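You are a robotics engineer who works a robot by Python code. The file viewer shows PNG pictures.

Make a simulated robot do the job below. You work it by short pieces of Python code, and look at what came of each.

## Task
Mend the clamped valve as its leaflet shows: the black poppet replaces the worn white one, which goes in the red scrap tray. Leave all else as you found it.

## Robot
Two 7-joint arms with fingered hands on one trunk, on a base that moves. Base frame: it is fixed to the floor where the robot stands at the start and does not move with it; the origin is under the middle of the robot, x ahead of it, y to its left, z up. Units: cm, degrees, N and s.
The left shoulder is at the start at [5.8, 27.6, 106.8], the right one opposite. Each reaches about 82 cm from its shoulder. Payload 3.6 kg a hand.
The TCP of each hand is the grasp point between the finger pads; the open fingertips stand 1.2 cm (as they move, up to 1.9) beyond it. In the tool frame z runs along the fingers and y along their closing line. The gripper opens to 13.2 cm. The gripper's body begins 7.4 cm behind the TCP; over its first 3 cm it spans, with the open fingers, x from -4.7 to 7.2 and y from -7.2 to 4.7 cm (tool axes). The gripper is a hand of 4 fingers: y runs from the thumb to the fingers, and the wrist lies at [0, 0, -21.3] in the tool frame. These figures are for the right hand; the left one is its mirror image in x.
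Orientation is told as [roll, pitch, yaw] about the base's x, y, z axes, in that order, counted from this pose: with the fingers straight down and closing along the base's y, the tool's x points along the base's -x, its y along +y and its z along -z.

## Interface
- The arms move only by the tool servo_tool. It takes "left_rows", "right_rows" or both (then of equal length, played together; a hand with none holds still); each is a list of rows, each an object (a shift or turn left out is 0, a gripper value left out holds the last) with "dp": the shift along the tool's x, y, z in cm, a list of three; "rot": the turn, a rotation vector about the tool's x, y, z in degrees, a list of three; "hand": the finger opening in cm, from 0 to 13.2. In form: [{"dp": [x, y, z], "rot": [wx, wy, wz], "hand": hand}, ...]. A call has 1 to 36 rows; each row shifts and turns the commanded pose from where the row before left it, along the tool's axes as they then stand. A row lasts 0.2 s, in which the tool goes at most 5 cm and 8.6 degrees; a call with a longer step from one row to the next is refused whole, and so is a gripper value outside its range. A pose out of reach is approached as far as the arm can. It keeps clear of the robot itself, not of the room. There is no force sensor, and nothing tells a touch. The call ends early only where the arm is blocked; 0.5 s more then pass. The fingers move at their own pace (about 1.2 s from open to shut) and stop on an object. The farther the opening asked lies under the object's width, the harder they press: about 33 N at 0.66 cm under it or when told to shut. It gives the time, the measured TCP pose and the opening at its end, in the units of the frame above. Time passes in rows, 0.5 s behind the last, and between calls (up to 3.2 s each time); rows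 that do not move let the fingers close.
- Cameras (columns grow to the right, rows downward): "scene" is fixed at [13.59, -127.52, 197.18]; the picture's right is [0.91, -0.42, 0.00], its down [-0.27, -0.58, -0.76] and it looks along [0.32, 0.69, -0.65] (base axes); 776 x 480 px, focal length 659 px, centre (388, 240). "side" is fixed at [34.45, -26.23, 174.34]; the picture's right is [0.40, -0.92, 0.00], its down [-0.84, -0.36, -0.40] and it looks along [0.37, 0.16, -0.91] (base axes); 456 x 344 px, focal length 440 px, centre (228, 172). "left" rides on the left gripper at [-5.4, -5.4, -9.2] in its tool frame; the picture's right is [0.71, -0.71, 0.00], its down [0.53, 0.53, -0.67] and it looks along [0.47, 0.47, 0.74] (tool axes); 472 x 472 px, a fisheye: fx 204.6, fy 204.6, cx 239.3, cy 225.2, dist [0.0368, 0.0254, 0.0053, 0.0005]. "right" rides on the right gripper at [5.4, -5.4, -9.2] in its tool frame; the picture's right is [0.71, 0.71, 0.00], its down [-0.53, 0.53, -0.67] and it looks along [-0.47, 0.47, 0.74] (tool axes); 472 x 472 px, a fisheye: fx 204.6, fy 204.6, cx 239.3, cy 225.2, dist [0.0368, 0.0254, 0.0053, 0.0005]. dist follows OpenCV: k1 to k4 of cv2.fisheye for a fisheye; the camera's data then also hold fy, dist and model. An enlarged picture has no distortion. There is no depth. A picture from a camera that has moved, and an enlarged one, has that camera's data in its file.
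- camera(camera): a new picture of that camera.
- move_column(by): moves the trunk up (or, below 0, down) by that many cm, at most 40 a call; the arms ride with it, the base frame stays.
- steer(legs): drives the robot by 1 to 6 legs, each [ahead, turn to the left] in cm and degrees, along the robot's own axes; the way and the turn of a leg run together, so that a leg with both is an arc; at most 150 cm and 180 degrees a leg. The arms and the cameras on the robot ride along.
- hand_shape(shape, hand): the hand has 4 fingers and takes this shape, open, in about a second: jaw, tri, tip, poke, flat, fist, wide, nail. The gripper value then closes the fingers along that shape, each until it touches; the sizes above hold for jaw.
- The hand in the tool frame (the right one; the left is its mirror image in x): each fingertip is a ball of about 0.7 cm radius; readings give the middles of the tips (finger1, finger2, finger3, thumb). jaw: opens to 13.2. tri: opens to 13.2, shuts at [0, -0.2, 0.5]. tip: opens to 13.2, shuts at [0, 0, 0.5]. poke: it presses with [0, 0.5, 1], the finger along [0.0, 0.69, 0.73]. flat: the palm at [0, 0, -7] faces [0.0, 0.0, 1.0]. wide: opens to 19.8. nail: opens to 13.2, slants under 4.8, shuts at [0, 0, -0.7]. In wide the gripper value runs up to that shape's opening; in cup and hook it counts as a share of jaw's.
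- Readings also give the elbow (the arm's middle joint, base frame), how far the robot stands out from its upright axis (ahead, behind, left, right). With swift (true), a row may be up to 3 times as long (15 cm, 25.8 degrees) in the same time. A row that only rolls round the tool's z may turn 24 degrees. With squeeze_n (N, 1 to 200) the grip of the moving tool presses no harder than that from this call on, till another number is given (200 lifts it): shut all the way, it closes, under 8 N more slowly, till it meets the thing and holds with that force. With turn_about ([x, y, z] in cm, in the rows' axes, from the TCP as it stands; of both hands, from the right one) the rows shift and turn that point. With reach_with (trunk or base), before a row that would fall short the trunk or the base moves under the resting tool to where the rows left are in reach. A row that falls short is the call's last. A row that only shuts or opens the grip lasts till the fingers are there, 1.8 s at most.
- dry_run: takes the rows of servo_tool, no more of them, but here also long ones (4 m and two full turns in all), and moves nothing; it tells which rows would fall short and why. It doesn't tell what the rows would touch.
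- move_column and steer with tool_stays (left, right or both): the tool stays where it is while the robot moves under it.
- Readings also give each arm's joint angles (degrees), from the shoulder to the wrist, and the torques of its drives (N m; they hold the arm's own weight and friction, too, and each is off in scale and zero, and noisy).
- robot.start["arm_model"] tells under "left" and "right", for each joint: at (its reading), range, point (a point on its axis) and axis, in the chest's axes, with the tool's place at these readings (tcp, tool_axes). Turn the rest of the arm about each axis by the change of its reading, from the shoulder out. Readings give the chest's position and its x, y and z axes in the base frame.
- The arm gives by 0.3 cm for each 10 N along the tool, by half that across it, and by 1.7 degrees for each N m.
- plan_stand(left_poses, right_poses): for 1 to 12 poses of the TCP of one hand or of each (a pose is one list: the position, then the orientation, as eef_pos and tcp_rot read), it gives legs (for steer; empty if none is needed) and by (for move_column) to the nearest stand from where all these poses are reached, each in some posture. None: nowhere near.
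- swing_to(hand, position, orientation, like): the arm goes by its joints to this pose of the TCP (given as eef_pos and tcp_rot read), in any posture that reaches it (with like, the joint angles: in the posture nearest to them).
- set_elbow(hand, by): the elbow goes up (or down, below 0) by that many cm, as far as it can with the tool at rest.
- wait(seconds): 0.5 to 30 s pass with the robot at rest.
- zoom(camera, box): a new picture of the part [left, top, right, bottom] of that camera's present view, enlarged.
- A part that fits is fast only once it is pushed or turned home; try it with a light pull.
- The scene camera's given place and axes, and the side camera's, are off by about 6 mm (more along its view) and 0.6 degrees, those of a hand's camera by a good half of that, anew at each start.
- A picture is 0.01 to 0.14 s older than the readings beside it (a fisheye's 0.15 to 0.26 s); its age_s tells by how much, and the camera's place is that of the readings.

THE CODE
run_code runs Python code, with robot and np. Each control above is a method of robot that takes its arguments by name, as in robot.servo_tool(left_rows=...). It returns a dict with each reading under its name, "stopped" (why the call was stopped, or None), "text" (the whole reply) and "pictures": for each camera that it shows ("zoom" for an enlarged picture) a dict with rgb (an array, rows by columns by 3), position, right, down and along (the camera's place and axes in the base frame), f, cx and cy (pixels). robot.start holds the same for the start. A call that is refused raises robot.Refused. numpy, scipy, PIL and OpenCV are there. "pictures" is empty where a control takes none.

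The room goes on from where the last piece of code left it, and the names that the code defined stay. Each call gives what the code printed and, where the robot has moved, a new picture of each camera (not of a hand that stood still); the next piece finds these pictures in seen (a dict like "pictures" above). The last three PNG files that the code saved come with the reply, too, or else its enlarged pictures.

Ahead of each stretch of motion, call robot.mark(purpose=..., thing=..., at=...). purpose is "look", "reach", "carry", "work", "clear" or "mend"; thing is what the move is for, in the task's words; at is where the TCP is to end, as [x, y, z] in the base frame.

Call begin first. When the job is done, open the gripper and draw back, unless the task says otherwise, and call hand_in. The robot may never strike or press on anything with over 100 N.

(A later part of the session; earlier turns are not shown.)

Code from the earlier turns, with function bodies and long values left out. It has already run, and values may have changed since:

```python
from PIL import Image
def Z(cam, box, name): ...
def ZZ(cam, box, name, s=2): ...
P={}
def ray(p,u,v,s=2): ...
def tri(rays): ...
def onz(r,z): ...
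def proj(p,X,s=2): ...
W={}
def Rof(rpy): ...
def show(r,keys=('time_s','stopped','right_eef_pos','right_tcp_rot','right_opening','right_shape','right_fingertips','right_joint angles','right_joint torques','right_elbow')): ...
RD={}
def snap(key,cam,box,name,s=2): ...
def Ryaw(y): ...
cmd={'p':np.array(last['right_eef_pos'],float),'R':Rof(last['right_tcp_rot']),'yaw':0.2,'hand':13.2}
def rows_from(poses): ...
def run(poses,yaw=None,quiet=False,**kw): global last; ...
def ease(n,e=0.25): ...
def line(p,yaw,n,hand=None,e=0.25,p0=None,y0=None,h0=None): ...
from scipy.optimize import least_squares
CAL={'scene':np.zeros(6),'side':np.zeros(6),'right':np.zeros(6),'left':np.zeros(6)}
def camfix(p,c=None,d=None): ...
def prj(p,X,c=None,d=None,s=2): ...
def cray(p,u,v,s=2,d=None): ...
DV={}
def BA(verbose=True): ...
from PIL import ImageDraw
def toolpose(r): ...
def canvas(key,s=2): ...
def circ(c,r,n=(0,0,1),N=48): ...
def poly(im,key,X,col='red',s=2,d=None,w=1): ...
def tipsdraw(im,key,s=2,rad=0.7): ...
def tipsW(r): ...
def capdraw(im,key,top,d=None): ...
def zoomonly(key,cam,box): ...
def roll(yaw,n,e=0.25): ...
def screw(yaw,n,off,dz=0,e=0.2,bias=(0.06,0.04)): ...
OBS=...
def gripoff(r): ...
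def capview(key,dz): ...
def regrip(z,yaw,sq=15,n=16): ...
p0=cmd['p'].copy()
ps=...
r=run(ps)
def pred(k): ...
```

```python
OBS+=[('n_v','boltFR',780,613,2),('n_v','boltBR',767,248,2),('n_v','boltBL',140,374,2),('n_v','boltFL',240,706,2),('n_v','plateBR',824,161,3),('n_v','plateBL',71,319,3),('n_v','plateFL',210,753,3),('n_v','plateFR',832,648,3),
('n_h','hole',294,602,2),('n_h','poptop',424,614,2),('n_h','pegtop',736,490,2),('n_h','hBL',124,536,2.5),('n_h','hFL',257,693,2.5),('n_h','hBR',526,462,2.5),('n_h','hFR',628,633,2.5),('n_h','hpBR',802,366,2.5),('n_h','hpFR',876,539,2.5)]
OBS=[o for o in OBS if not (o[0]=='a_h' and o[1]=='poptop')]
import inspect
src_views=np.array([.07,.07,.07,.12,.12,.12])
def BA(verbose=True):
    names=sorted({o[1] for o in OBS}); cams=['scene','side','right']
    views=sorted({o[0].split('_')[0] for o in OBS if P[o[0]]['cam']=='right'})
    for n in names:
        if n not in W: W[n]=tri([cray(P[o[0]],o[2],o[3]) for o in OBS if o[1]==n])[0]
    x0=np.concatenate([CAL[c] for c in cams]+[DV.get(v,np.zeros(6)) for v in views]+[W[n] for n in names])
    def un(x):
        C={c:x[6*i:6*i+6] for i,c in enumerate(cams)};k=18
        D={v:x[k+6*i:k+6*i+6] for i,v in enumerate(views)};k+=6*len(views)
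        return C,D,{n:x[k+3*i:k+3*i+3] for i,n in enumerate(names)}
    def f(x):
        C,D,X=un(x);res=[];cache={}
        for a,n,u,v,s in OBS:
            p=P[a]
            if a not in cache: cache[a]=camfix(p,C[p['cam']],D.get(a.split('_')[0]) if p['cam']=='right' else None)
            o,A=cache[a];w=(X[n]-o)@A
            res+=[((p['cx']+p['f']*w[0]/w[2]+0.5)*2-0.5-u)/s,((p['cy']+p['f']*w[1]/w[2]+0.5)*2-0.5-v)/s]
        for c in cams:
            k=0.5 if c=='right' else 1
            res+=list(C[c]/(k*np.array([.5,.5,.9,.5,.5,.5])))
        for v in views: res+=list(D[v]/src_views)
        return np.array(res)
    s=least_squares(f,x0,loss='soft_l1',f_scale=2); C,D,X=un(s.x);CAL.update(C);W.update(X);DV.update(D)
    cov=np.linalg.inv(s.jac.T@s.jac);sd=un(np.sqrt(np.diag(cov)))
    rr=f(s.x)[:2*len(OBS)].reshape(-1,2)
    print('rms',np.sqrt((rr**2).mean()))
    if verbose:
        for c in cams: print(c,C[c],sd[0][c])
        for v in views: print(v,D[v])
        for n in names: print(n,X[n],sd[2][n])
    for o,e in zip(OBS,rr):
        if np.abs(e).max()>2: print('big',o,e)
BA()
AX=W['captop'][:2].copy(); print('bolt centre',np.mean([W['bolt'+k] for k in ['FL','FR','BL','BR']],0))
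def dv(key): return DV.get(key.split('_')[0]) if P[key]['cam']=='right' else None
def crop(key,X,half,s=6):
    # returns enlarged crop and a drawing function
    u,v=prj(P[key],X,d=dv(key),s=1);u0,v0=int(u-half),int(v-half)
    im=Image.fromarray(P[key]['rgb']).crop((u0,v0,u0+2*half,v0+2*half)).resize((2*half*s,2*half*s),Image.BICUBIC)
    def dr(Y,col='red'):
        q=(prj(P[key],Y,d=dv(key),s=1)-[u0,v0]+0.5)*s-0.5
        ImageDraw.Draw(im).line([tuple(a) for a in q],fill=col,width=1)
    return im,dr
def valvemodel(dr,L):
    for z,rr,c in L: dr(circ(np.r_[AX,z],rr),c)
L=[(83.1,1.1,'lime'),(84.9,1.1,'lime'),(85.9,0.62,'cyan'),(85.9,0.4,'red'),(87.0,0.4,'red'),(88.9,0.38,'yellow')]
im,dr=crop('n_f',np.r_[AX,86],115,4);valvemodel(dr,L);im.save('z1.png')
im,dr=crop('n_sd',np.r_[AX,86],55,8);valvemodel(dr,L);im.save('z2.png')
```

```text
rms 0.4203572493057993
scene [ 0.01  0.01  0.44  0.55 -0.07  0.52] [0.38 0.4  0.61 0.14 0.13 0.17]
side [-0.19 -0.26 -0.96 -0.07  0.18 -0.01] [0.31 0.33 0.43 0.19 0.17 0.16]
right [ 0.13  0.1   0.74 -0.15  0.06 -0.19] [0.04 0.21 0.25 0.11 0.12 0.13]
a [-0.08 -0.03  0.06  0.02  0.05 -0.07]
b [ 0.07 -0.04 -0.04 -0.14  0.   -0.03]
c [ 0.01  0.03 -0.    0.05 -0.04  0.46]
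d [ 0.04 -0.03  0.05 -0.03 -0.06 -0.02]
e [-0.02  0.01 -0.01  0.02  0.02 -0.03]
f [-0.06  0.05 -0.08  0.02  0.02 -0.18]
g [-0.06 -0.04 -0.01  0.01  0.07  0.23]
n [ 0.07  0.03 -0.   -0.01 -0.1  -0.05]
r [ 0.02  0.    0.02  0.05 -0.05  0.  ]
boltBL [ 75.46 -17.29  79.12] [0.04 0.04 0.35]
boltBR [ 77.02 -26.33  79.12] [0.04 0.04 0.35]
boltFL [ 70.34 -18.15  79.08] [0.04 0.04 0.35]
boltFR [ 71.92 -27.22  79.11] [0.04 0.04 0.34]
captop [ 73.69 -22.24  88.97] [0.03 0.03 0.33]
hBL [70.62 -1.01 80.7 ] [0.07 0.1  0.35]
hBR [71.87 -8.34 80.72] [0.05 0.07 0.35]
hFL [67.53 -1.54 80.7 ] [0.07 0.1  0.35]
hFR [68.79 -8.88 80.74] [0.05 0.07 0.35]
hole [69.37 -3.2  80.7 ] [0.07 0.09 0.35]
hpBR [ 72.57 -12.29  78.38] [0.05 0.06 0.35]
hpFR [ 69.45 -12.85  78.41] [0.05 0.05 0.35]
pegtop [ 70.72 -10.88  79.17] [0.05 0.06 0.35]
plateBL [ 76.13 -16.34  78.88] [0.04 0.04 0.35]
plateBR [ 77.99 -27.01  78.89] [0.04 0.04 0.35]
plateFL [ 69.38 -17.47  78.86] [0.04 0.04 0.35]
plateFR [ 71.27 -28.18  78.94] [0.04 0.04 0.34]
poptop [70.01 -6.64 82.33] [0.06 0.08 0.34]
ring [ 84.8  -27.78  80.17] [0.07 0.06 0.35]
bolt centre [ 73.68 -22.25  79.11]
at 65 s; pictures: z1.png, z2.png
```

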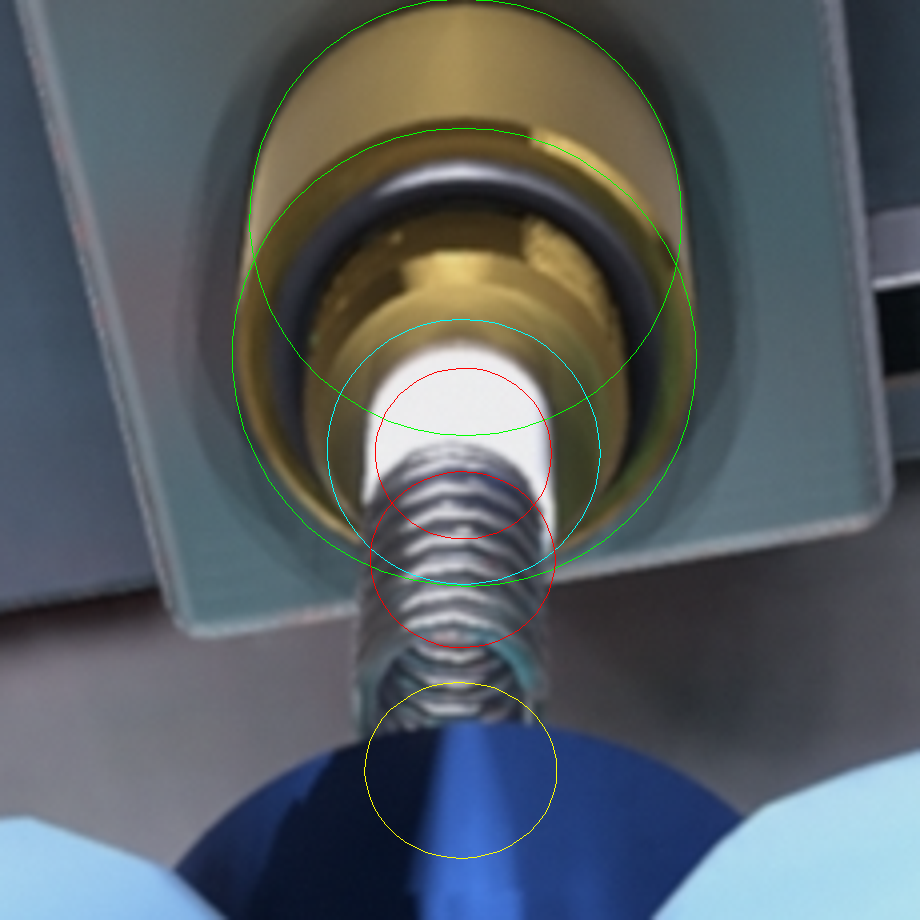

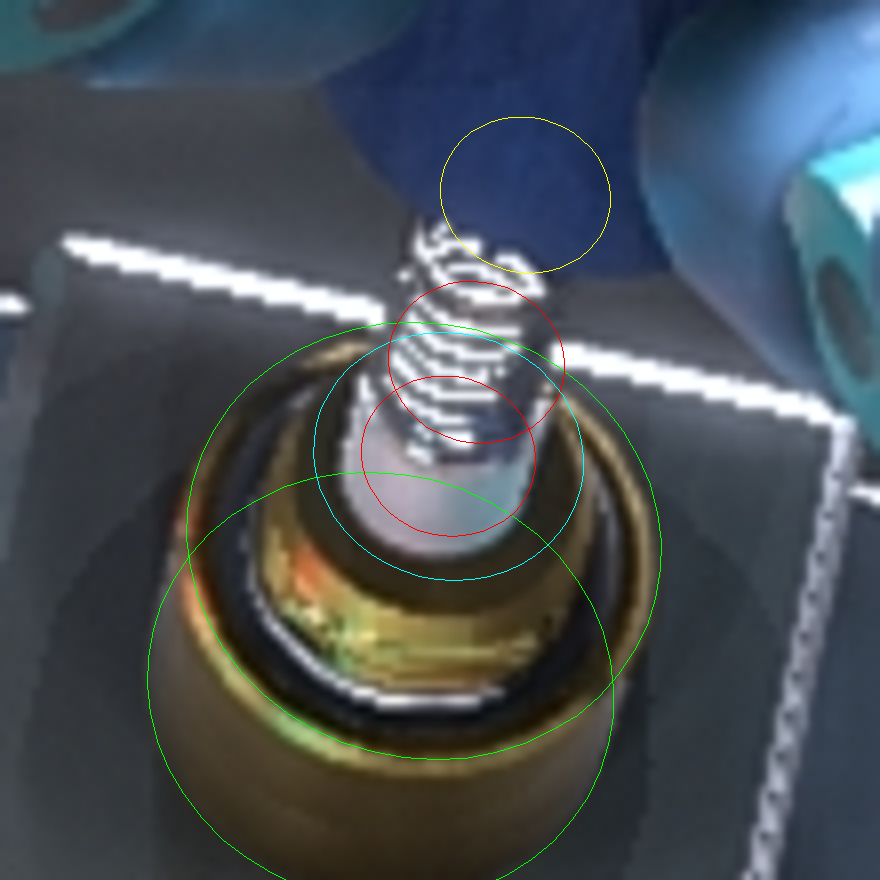

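```python
def camtool():
    # hand camera pose in the tool frame, calibrated
    A=np.array([[0.7071,0.7071,0],[-0.5277,0.5277,-0.6657],[-0.4707,0.4707,0.7462]]).T
    u,_,vt=np.linalg.svd(A);A=u@vt;c=CAL['right']
    return A,c
# nominal mount from the readings
ms=[]
for k in ['a_v','b_v','c_v','d_v','e_v','f_v','g_v','n_v']:
    p,R=toolpose(RD[k]);A=np.array([P[k]['right'],P[k]['down'],P[k]['along']]).T
    ms.append(np.r_[R.T@(P[k]['position']-p),(R.T@A).ravel()])
ms=np.array(ms);print(np.round(ms.mean(0),4).tolist(),ms.std(0))
Mo=ms.mean(0)[:3];u,_,vt=np.linalg.svd(ms.mean(0)[3:].reshape(3,3));MA=u@vt
def toolcam(key):
    p=dict(P[key]);p['position']=Mo;p['right'],p['down'],p['along']=MA.T;return p
o,d=cray(toolcam('m_f'),466,693)
t=((np.array([0.04,0.16])-o[:2])@d[:2])/(d[:2]@d[:2]);print('cap top in tool',o+t*d)
captool=o+t*d
def spline(wps,n,e=0.25):
    # wps: rows of x,y,z,yaw ; smooth path with eased pace
    from scipy.interpolate import PchipInterpolator
    w=np.array(wps,float);seg=np.linalg.norm(np.diff(w[:,:3],axis=0),axis=1)+np.abs(np.diff(w[:,3]))/6
    s=np.r_[0,np.cumsum(seg)];f=PchipInterpolator(s/s[-1],w)
    return [f(x) for x in ease(n,e)]
def path(wps,n,hand=None,e=0.25):
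    q=spline([np.r_[cmd['p'],cmd['yaw']]]+list(wps),n,e)
    hs=[None]*n if hand is None else cmd['hand']+(hand-cmd['hand'])*ease(n,e)
    return [(a[:3],Ryaw(a[3]),h) for a,h in zip(q,hs)]
zc=78.12+4.05+captool[2]
print('set-down z',zc)
ps=path([[73.6,-29,93,122],[73.5,-33.5,88,112],[73.5,-33.5,zc+0.6,110]],11)
print(robot.dry_run(right_rows=rows_from(ps))['text'])
r=run(ps,yaw=110)
zoomonly('o_f','right',[180,140,300,260]);canvas('o_f').save('z1.png')
zoomonly('o_sc','scene',[400,254,470,340]);canvas('o_sc').save('z2.png')
```

```text
[5.4366, -5.4128, -9.265, 0.7067, -0.5262, -0.4729, 0.7076, 0.5258, 0.4722, 0.0002, -0.6683, 0.7439] [0.1  0.1  0.13 0.   0.   0.   0.   0.   0.   0.   0.   0.  ]
cap top in tool [ 0.05  0.17 -1.  ]
set-down z 81.17287423606304
every row is in reach
right fingertips at the last pose, as now bent (base frame): [[74.0, -35.1, 81.2], [71.7, -34.1, 81.2], [72.9, -32.0, 81.1], [74.8, -33.0, 81.2]]
time_s : 67.3
stopped : None
right_eef_pos : [73.43, -33.56, 81.64]
right_tcp_rot : [0.0, 0.1, 110.0]
right_opening : 1.99
right_shape : jaw
right_fingertips : [[1.69, 0.04, 0.47], [-0.03, 1.8, 0.46], [-1.61, -0.04, 0.53], [-0.06, -1.47, 0.49]]
right_joint angles : [60.8, 61.6, -73.7, 91.9, 80.8, -72.9, -156.5]
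right_joint torques : [12.48, 8.82, 5.13, 0.28, -0.11, 0.1, -0.11]
right_elbow : [51.56, -50.15, 112.17]
cmd [ 73.5  -33.5   81.77] 110 err [-0.07 -0.06 -0.13] [-0.09 -0.03  0.  ]
at 67 s; pictures: scene, right, side, z1.png, z2.png
```

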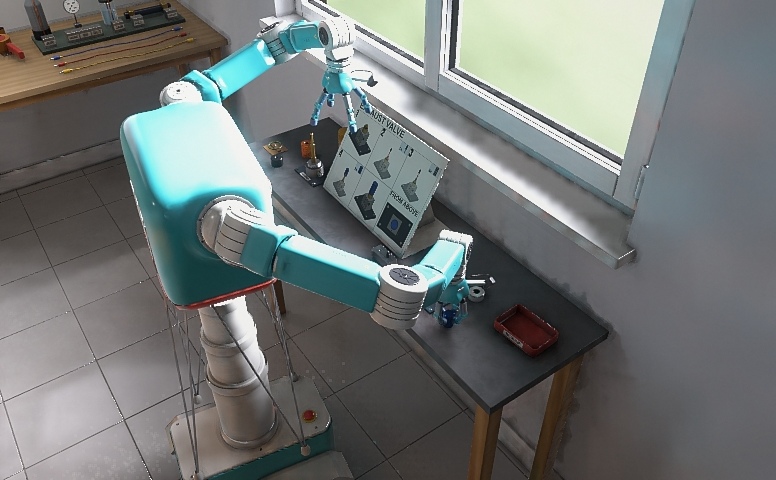

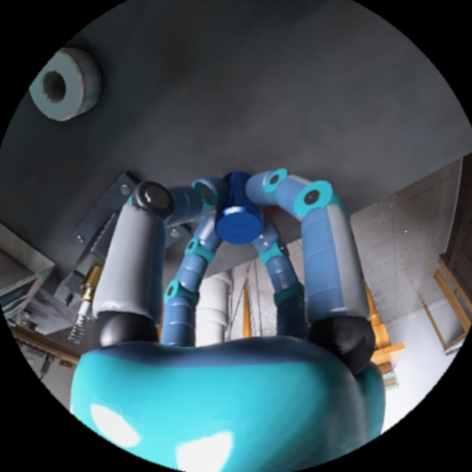

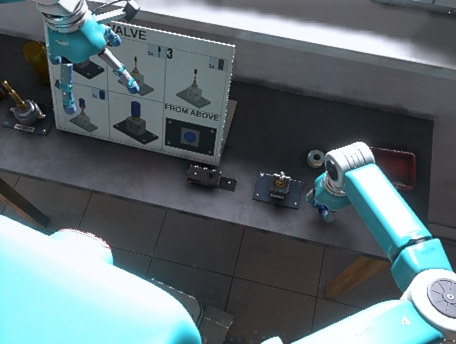

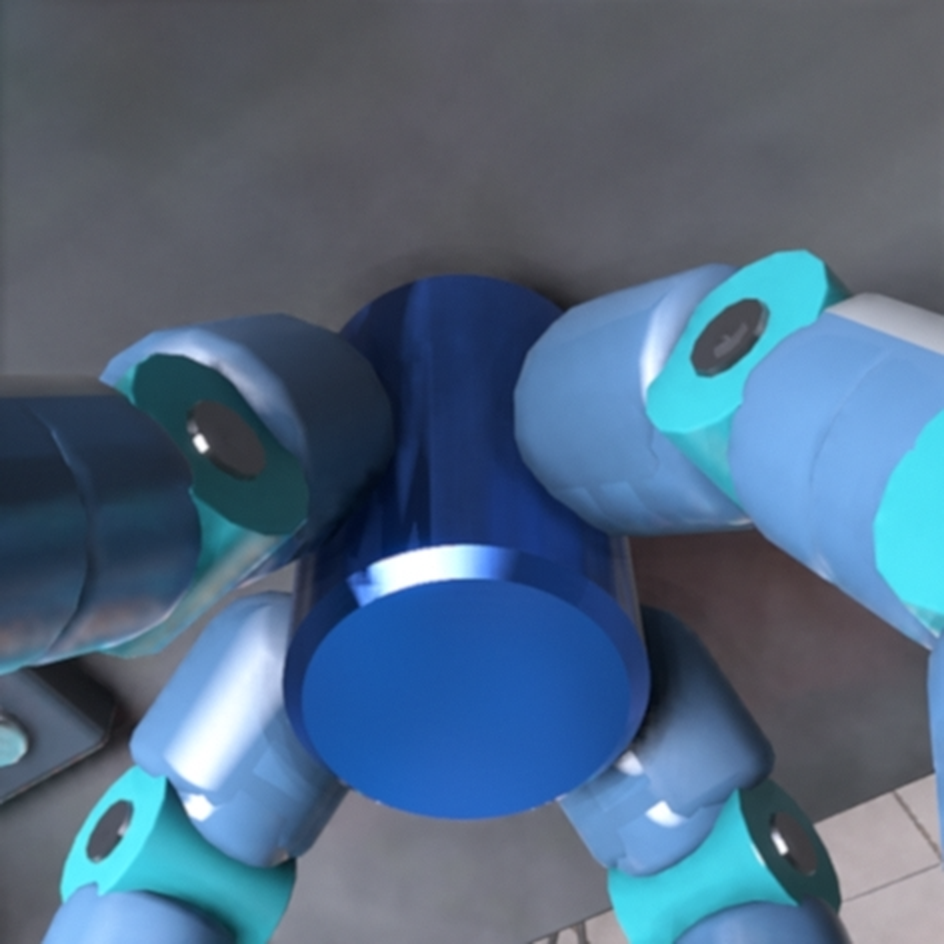

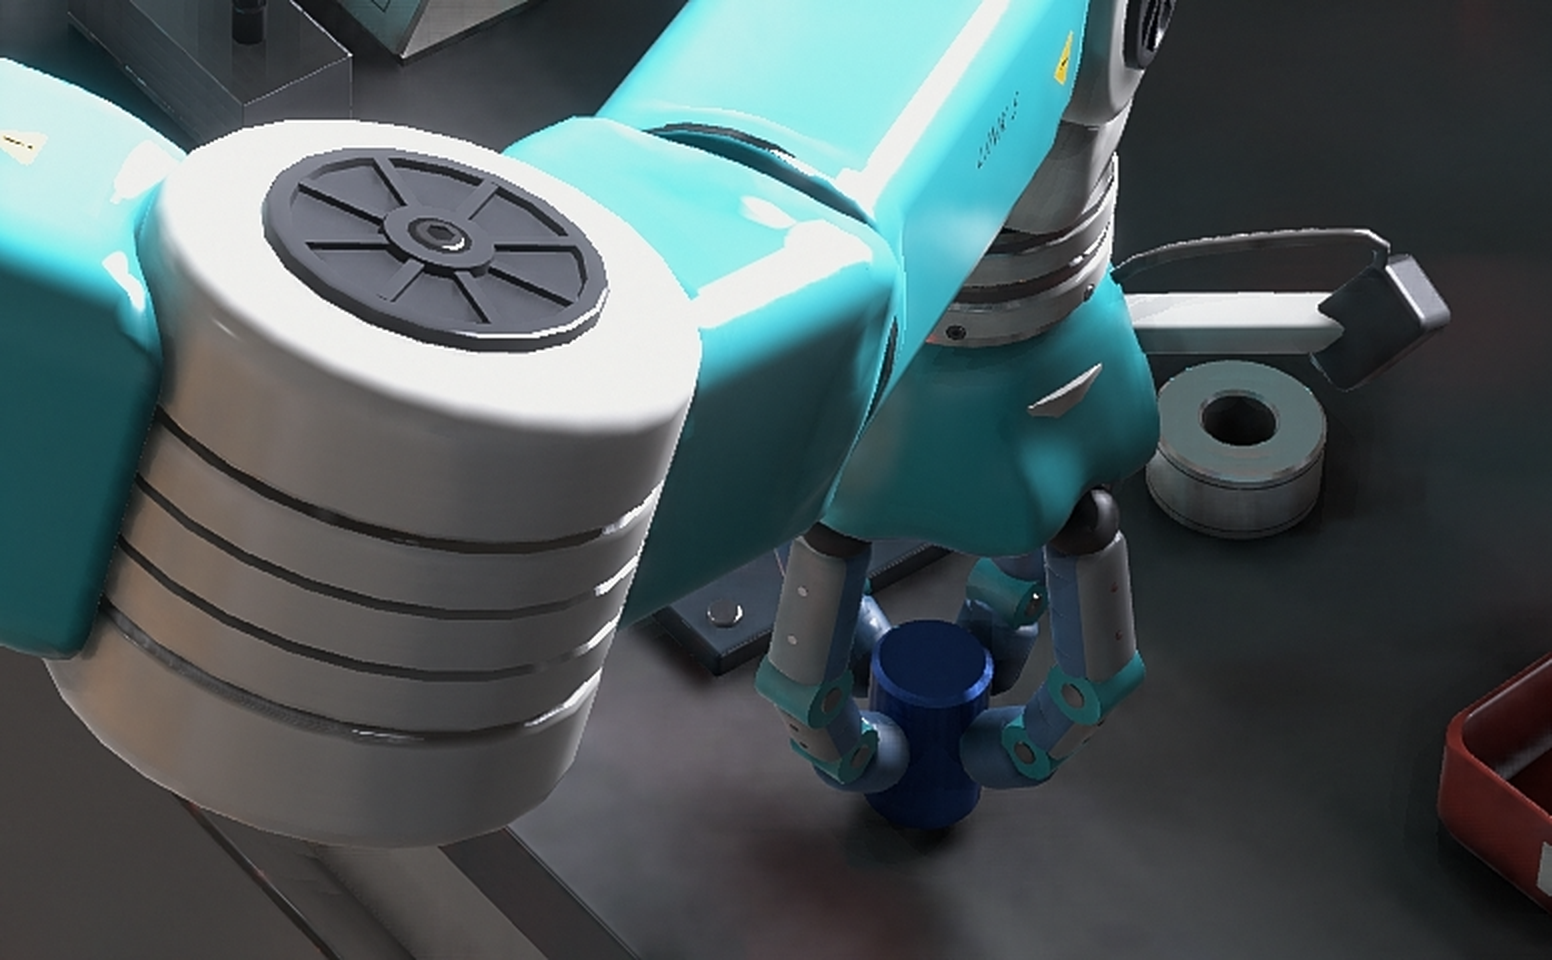

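```python
r=run(line([73.5,-33.5,81.12],110,3,None,e=0.3))
zoomonly('p_f','right',[180,140,300,260]);canvas('p_f').save('z1.png')
zoomonly('p_v','right',[50,255,125,350]);canvas('p_v').save('z2.png')
zoomonly('p_sd','side',[247,152,323,209]);im,dr=crop('p_sd',np.r_[AX,86.5],55,8)
L=[(85.6,0.65,'cyan'),(85.6,0.42,'red'),(86.65,0.42,'red'),(88.45,0.4,'yellow')];valvemodel(dr,L);im.save('z3.png')
```

```text
time_s : 68.4
stopped : None
right_eef_pos : [73.48, -33.5, 81.1]
right_tcp_rot : [0.0, 0.2, 110.0]
right_opening : 1.99
right_shape : jaw
right_fingertips : [[1.69, 0.04, 0.47], [-0.03, 1.8, 0.46], [-1.61, -0.04, 0.53], [-0.06, -1.47, 0.49]]
right_joint angles : [60.3, 61.3, -73.9, 91.7, 80.2, -72.3, -156.4]
right_joint torques : [11.39, 7.85, 4.88, -0.24, -0.06, 0.03, -0.19]
right_elbow : [51.25, -49.98, 111.87]
cmd [ 73.5  -33.5   81.12] 110 err [-0.02  0.   -0.02] [-0.19 -0.07  0.  ]
at 68 s; pictures: scene, right, side, z1.png, z2.png, z3.png
```

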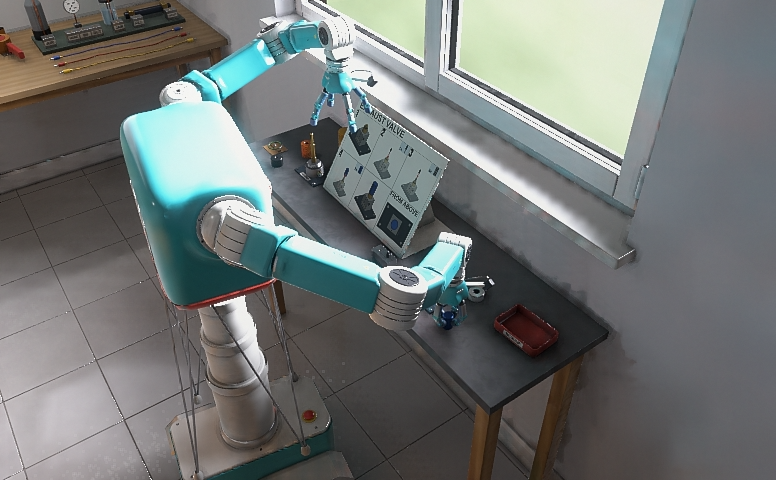

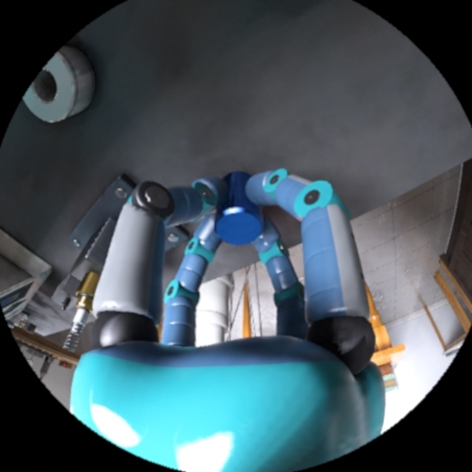

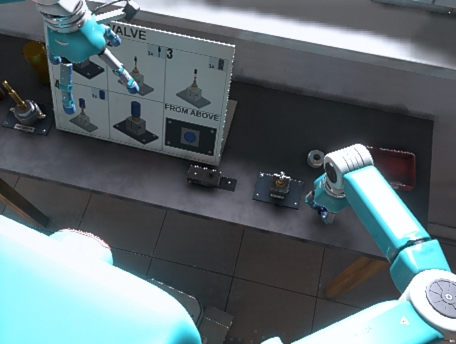

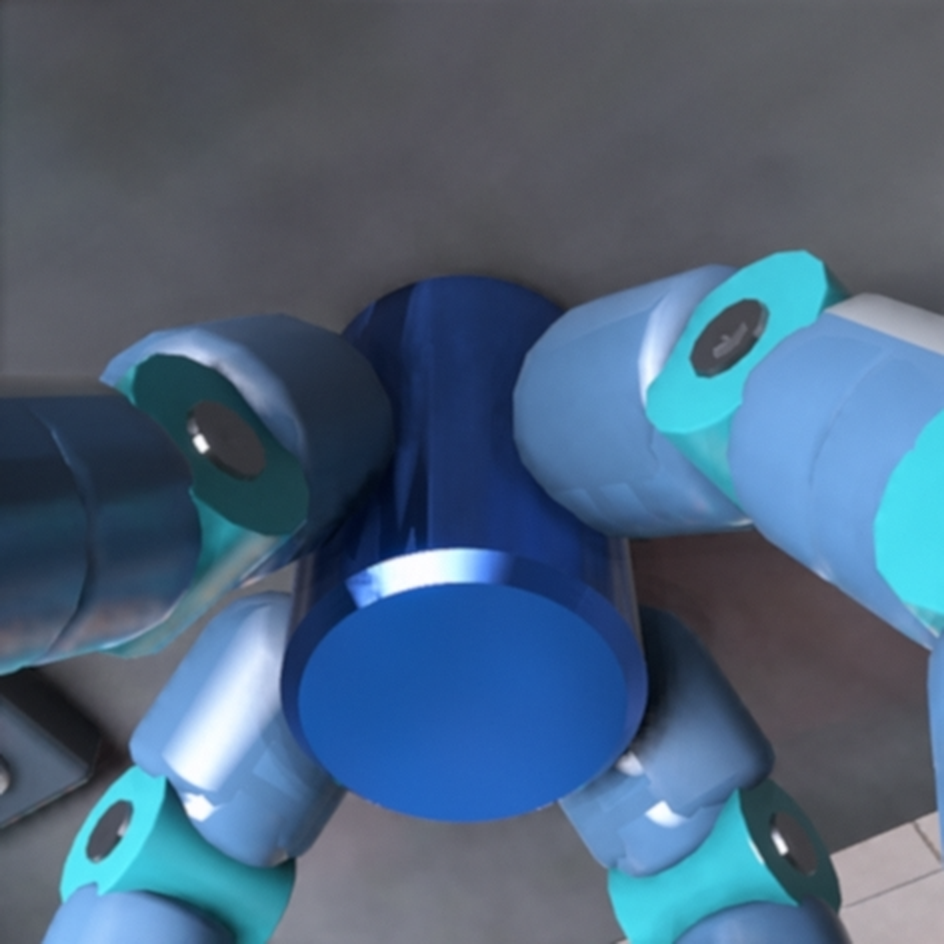

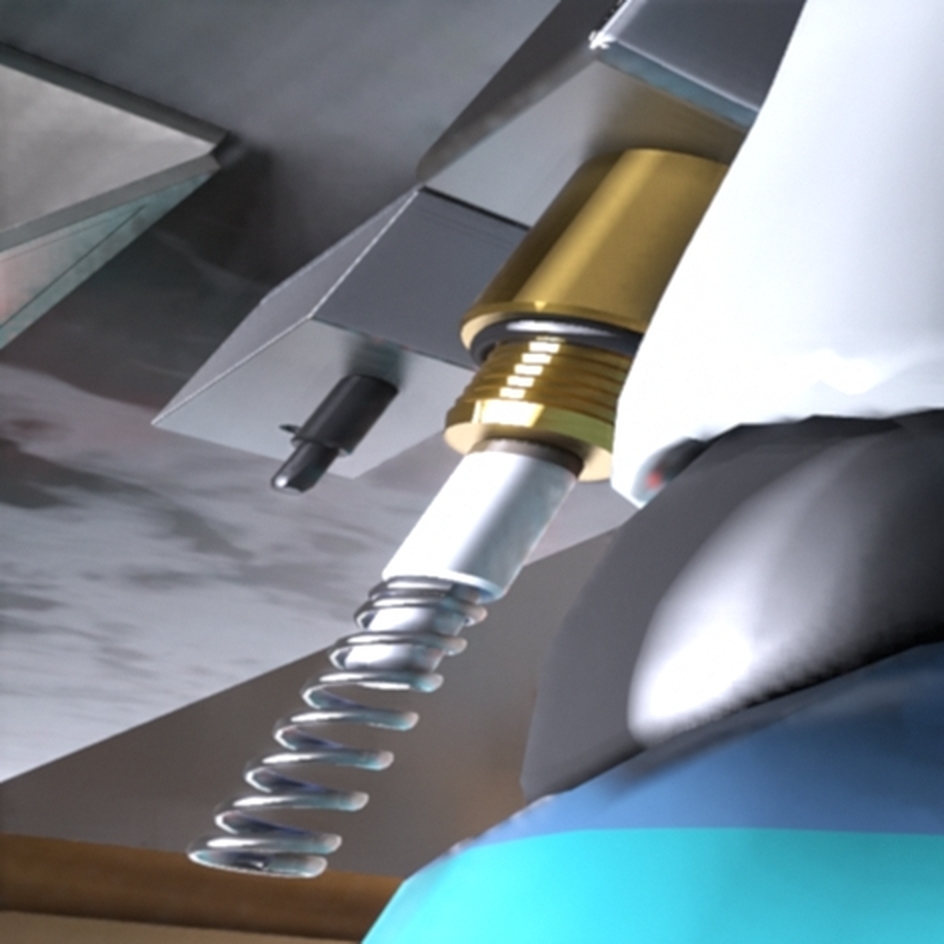

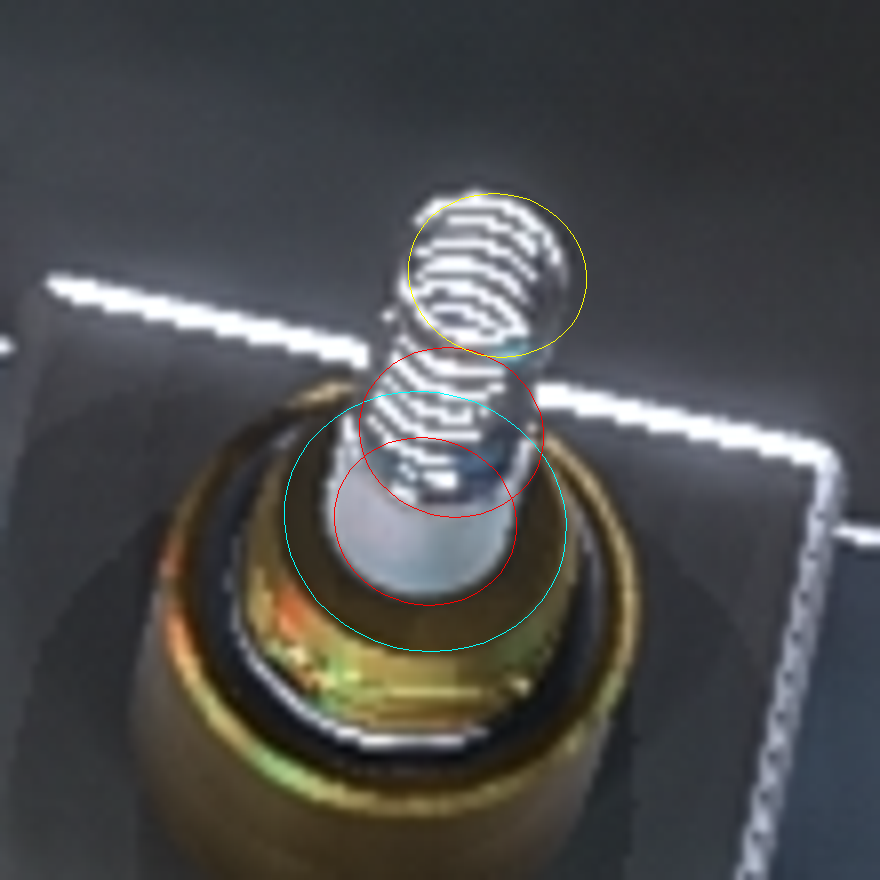

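```python
im=canvas('p_v')
for z,rr,c in L+[(84.85,1.1,'lime'),(87.25,.25,'cyan')]: poly(im,'p_v',circ(np.r_[AX,z],rr),c)
im.save('z1.png')
robot.mark(purpose='clear',thing='blue valve cap',at=[73.5,-31,92])
ps=[(cmd['p'].copy(),cmd['R'].copy(),4.2)];cmd['hand']=4.2
ps+=path([[73.5,-33.5,85,111],[73.55,-31,90.5,120],[73.7,-24.5,93.5,133]],9,hand=8)
r=run(ps,yaw=133,quiet=True)
robot.mark(purpose='reach',thing='spring',at=[73.7,-22.2,88.4])
last=robot.hand_shape(shape='tip',hand='right');cmd['hand']=13.2;show(last)
robot.camera(camera='right')
zoomonly('q_sc','scene',[400,254,470,340]);canvas('q_sc').save('z2.png')
zoomonly('q_sd','side',[290,180,366,237]);canvas('q_sd').save('z3.png')
```

```text
time_s : 72.6
stopped : None
right_eef_pos : [73.51, -24.62, 93.4]
right_tcp_rot : [0.0, 0.2, 132.8]
right_opening : 13.05
right_shape : tip
right_fingertips : [[9.16, 0.04, -0.56], [-0.02, 7.23, 0.52], [-9.22, 0.01, -0.6], [0.04, -7.13, 0.6]]
right_joint angles : [73.6, 57.3, -69.6, 98.9, 87.3, -86.3, -166.5]
right_joint torques : [12.95, 7.24, 5.44, -0.4, -0.01, 0.04, -0.2]
right_elbow : [55.02, -46.88, 116.65]
at 73 s; pictures: scene, right, side, z1.png, z2.png, z3.png
```

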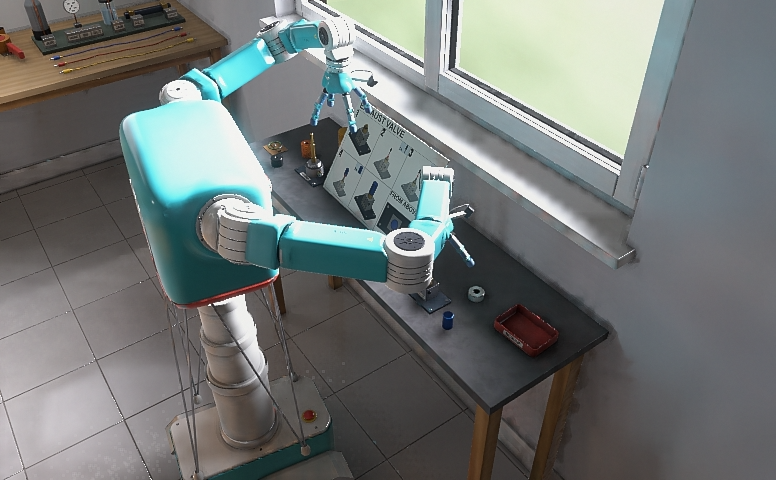

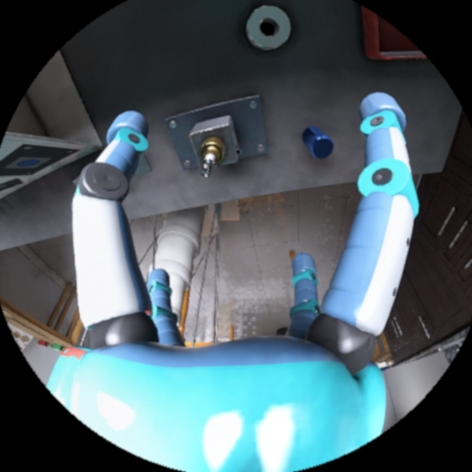

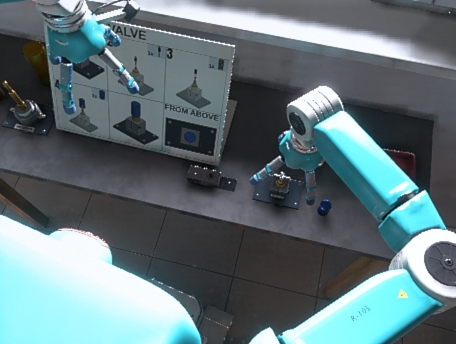

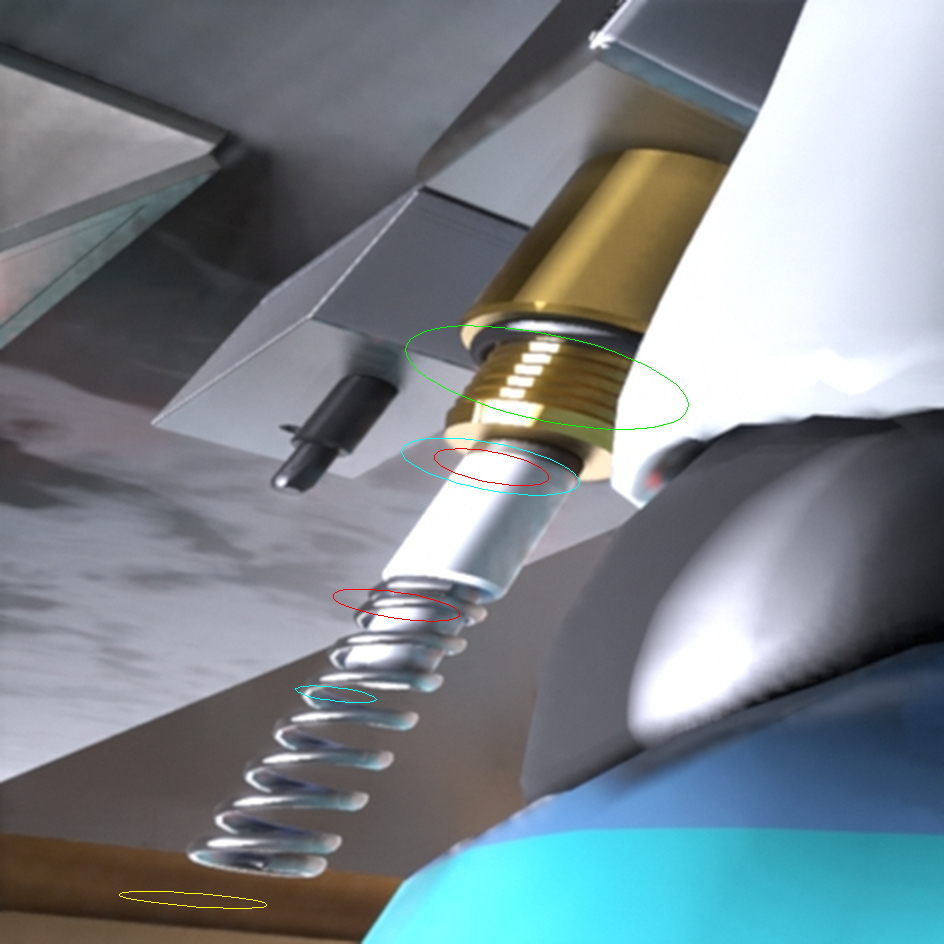

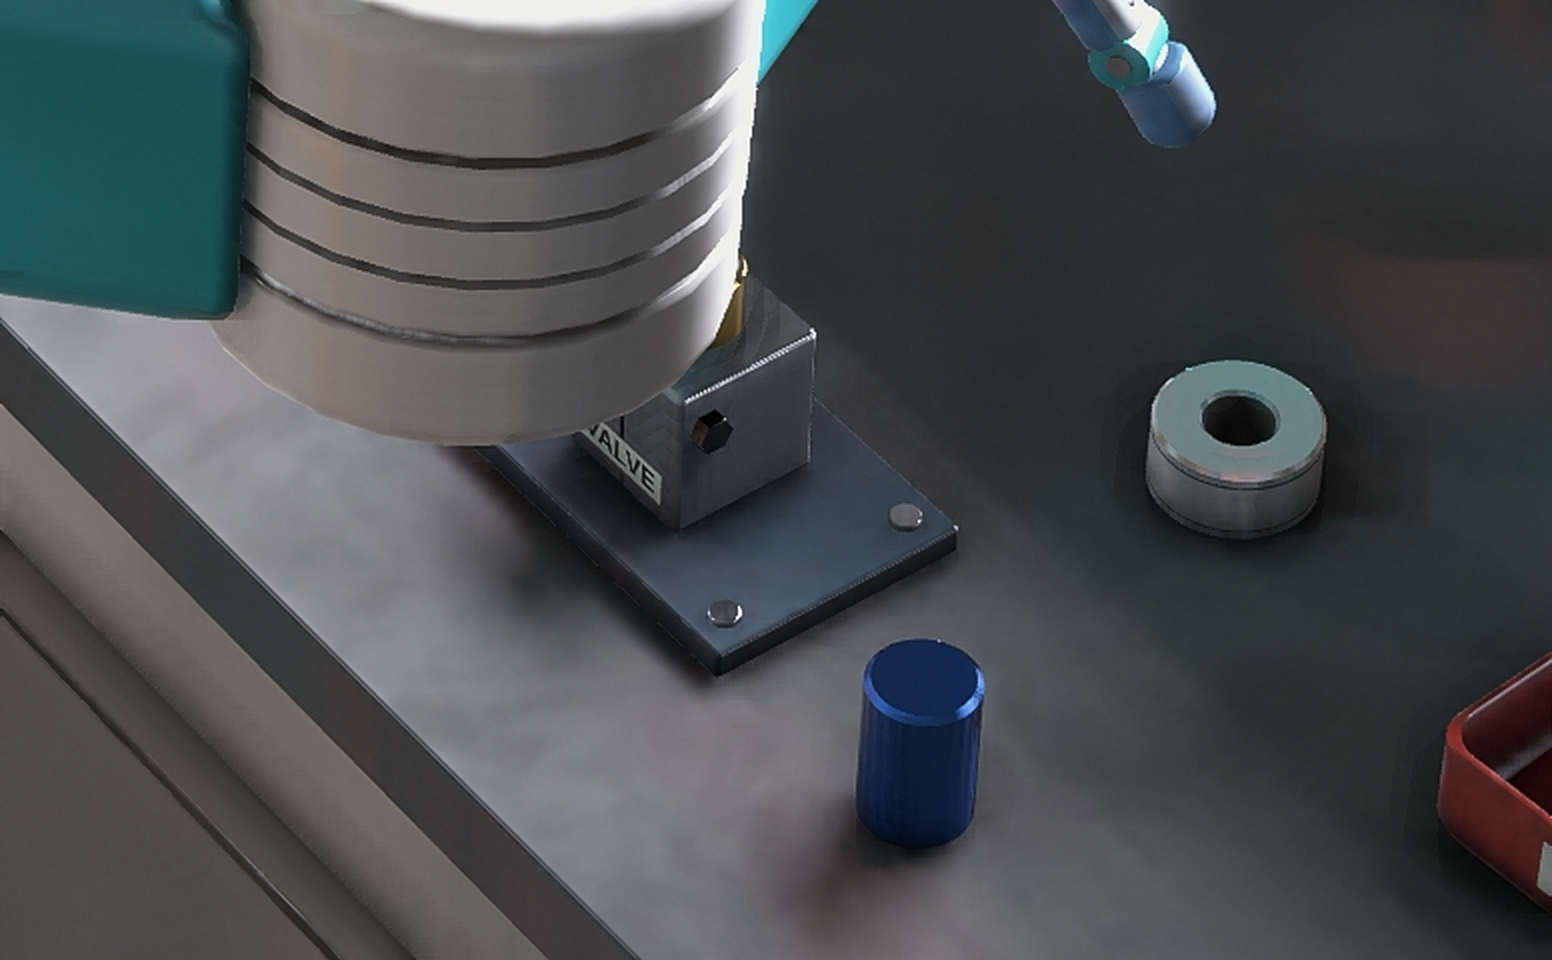

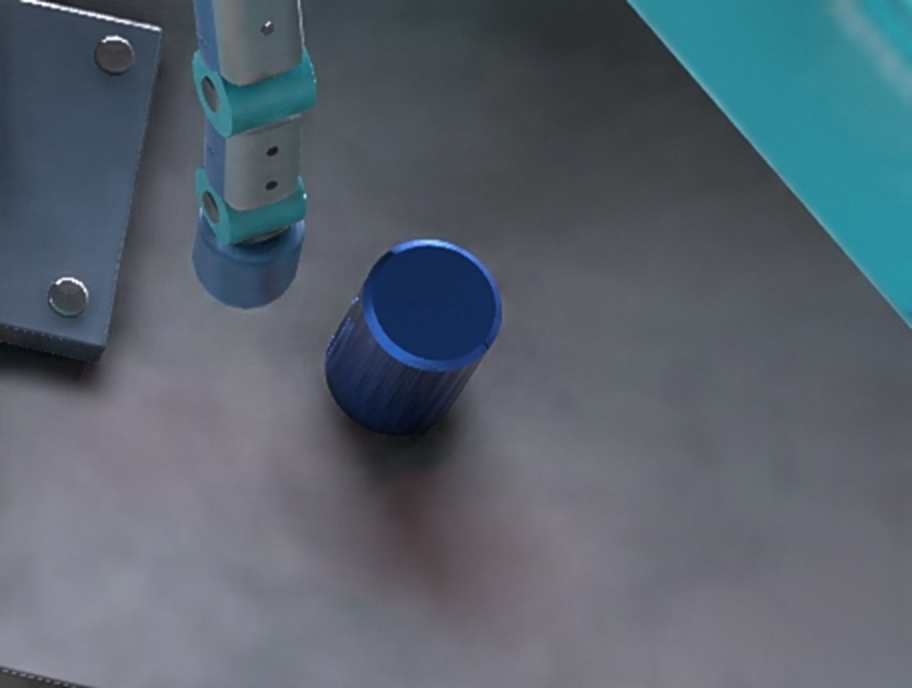

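```python
captab=tri([cray(P['q_sc'],923,678),cray(P['q_sd'],431,302)]);print('cap on table',captab)
ps=path([[73.72,-22.5,91.8,133],[73.72,-22.22,90.2,133]],7,hand=2.0)
r=run(ps,yaw=133,squeeze_n=5)
zoomonly('s_f','right',[195,150,285,240]);im=canvas('s_f');tipsdraw(im,'s_f');im.save('z1.png')
zoomonly('s_v','right',[170,85,315,200]);canvas('s_v').save('z2.png');pred('s_v')
zoomonly('s_sd','side',[247,152,323,209]);canvas('s_sd').save('z3.png')
```

```text
cap on table (array([ 73.28, -33.43,  82.17]), [np.float64(0.010859057103483631), np.float64(0.010859057103474769)])
time_s : 74.5
stopped : None
right_eef_pos : [73.64, -22.17, 90.07]
right_tcp_rot : [0.0, 0.2, 132.8]
right_opening : 5.45
right_shape : tip
right_fingertips : [[9.25, 0.02, -0.6], [-0.04, 3.06, 0.57], [-9.34, -0.03, -0.58], [0.01, -3.86, 0.65]]
right_joint angles : [71.8, 52.4, -71.4, 96.8, 83.7, -84.0, -164.3]
right_joint torques : [13.0, 6.71, 5.32, -0.23, 0.03, 0.01, -0.14]
right_elbow : [55.95, -45.19, 114.81]
cmd [ 73.72 -22.22  90.2 ] 133 err [-0.08  0.05 -0.13] [-0.15 -0.14 -0.2 ]
s_v {'captop': [435.0, 868.0], 'boltFR': [711.0, 631.0], 'boltBR': [696.0, 315.0], 'plateBR': [746.0, 235.0], 'plateFR': [756.0, 658.0], 'boltBL': [138.0, 444.0], 'boltFL': [239.0, 722.0], 'plateBL': [75.0, 397.0], 'plateFL': [215.0, 760.0]}
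at 75 s; pictures: scene, right, side, z1.png, z2.png, z3.png
```

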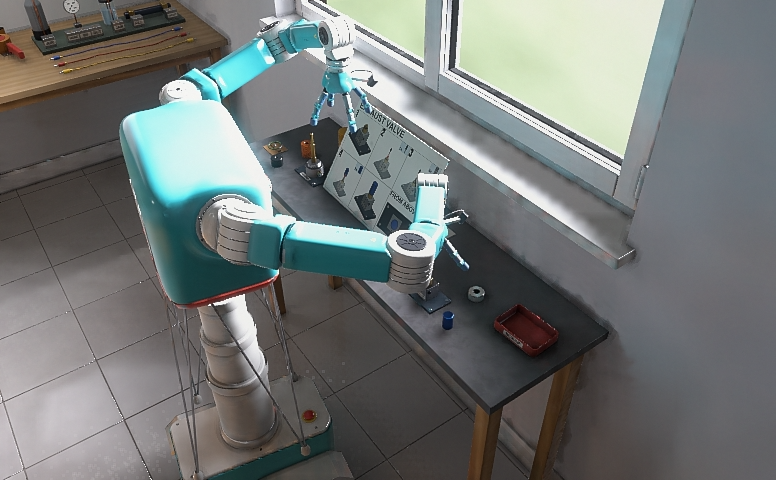

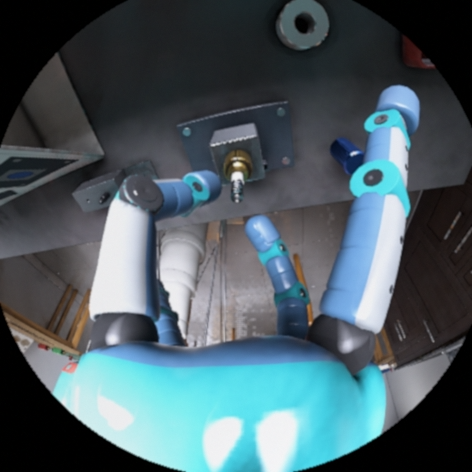

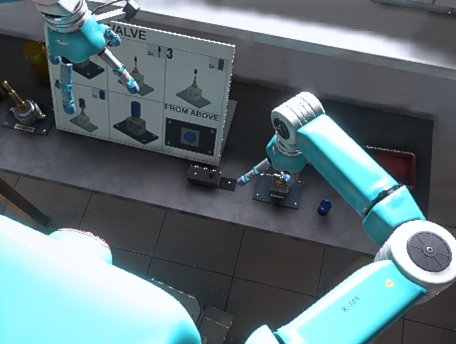

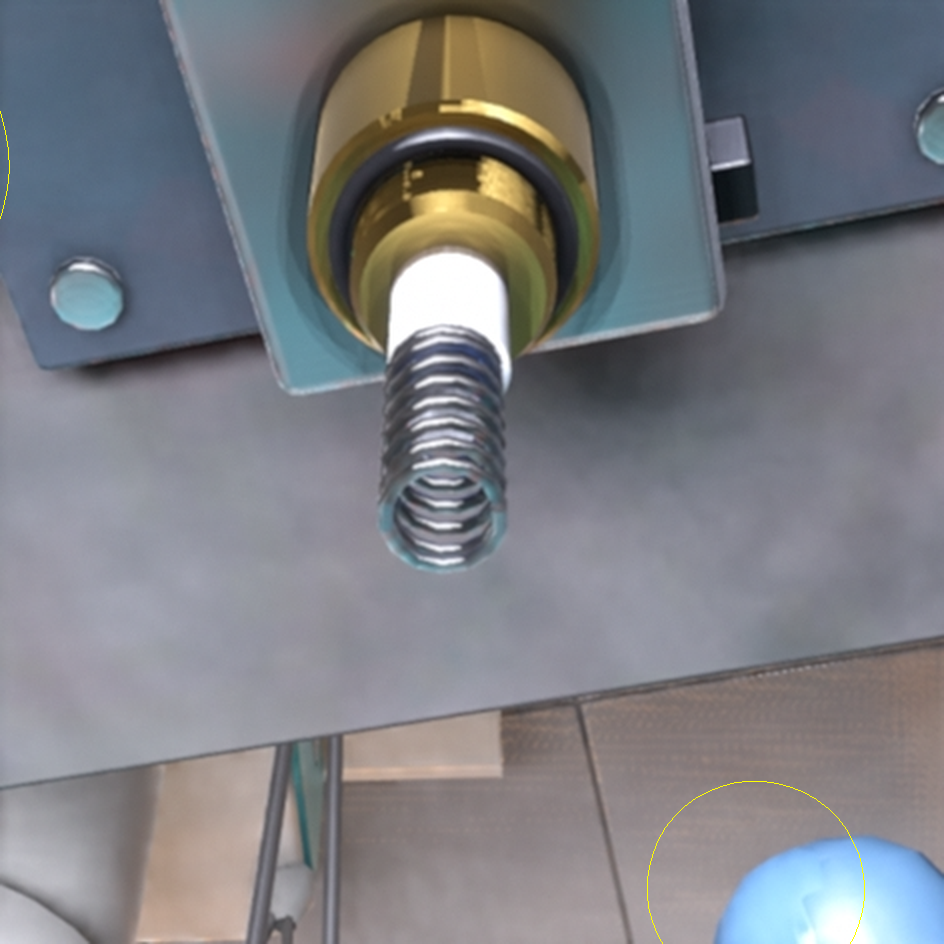

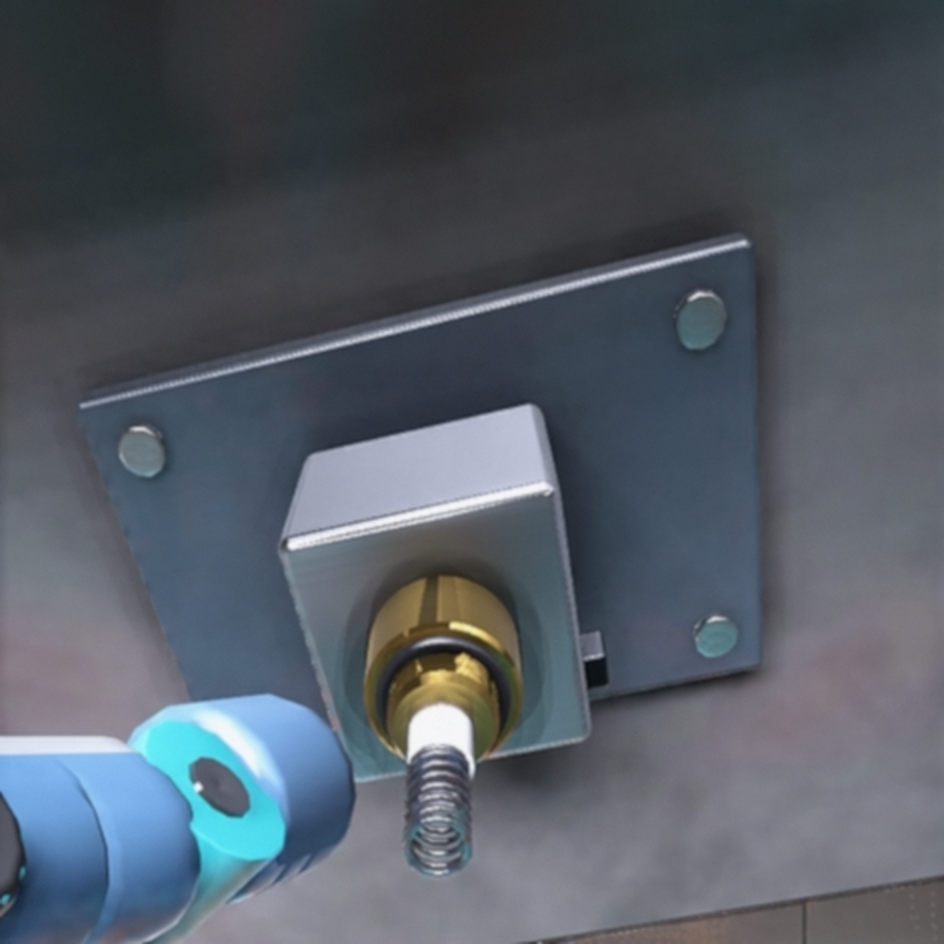

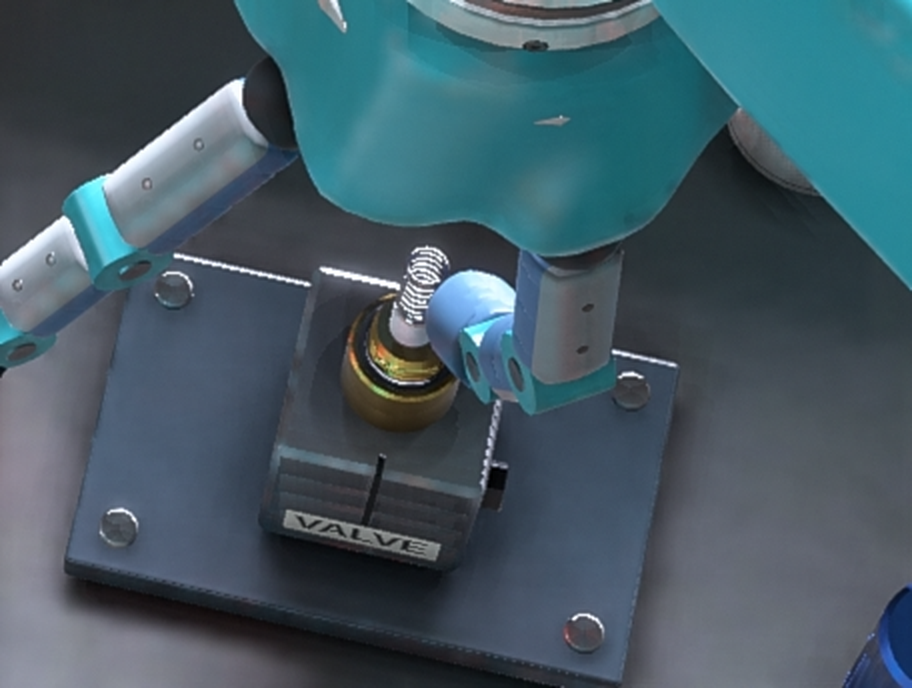

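```python
r=robot.camera(camera='right');print(r['text'],r.keys())
zoomonly('t_f','right',[195,150,285,240]);im=canvas('t_f');im.save('z1.png')
zoomonly('t_sd','side',[247,152,323,209]);canvas('t_sd').save('z3.png')
```

```text
taken dict_keys(['stopped', 'text', 'taken', 'pictures'])
at 75 s; pictures: z1.png, z3.png
```

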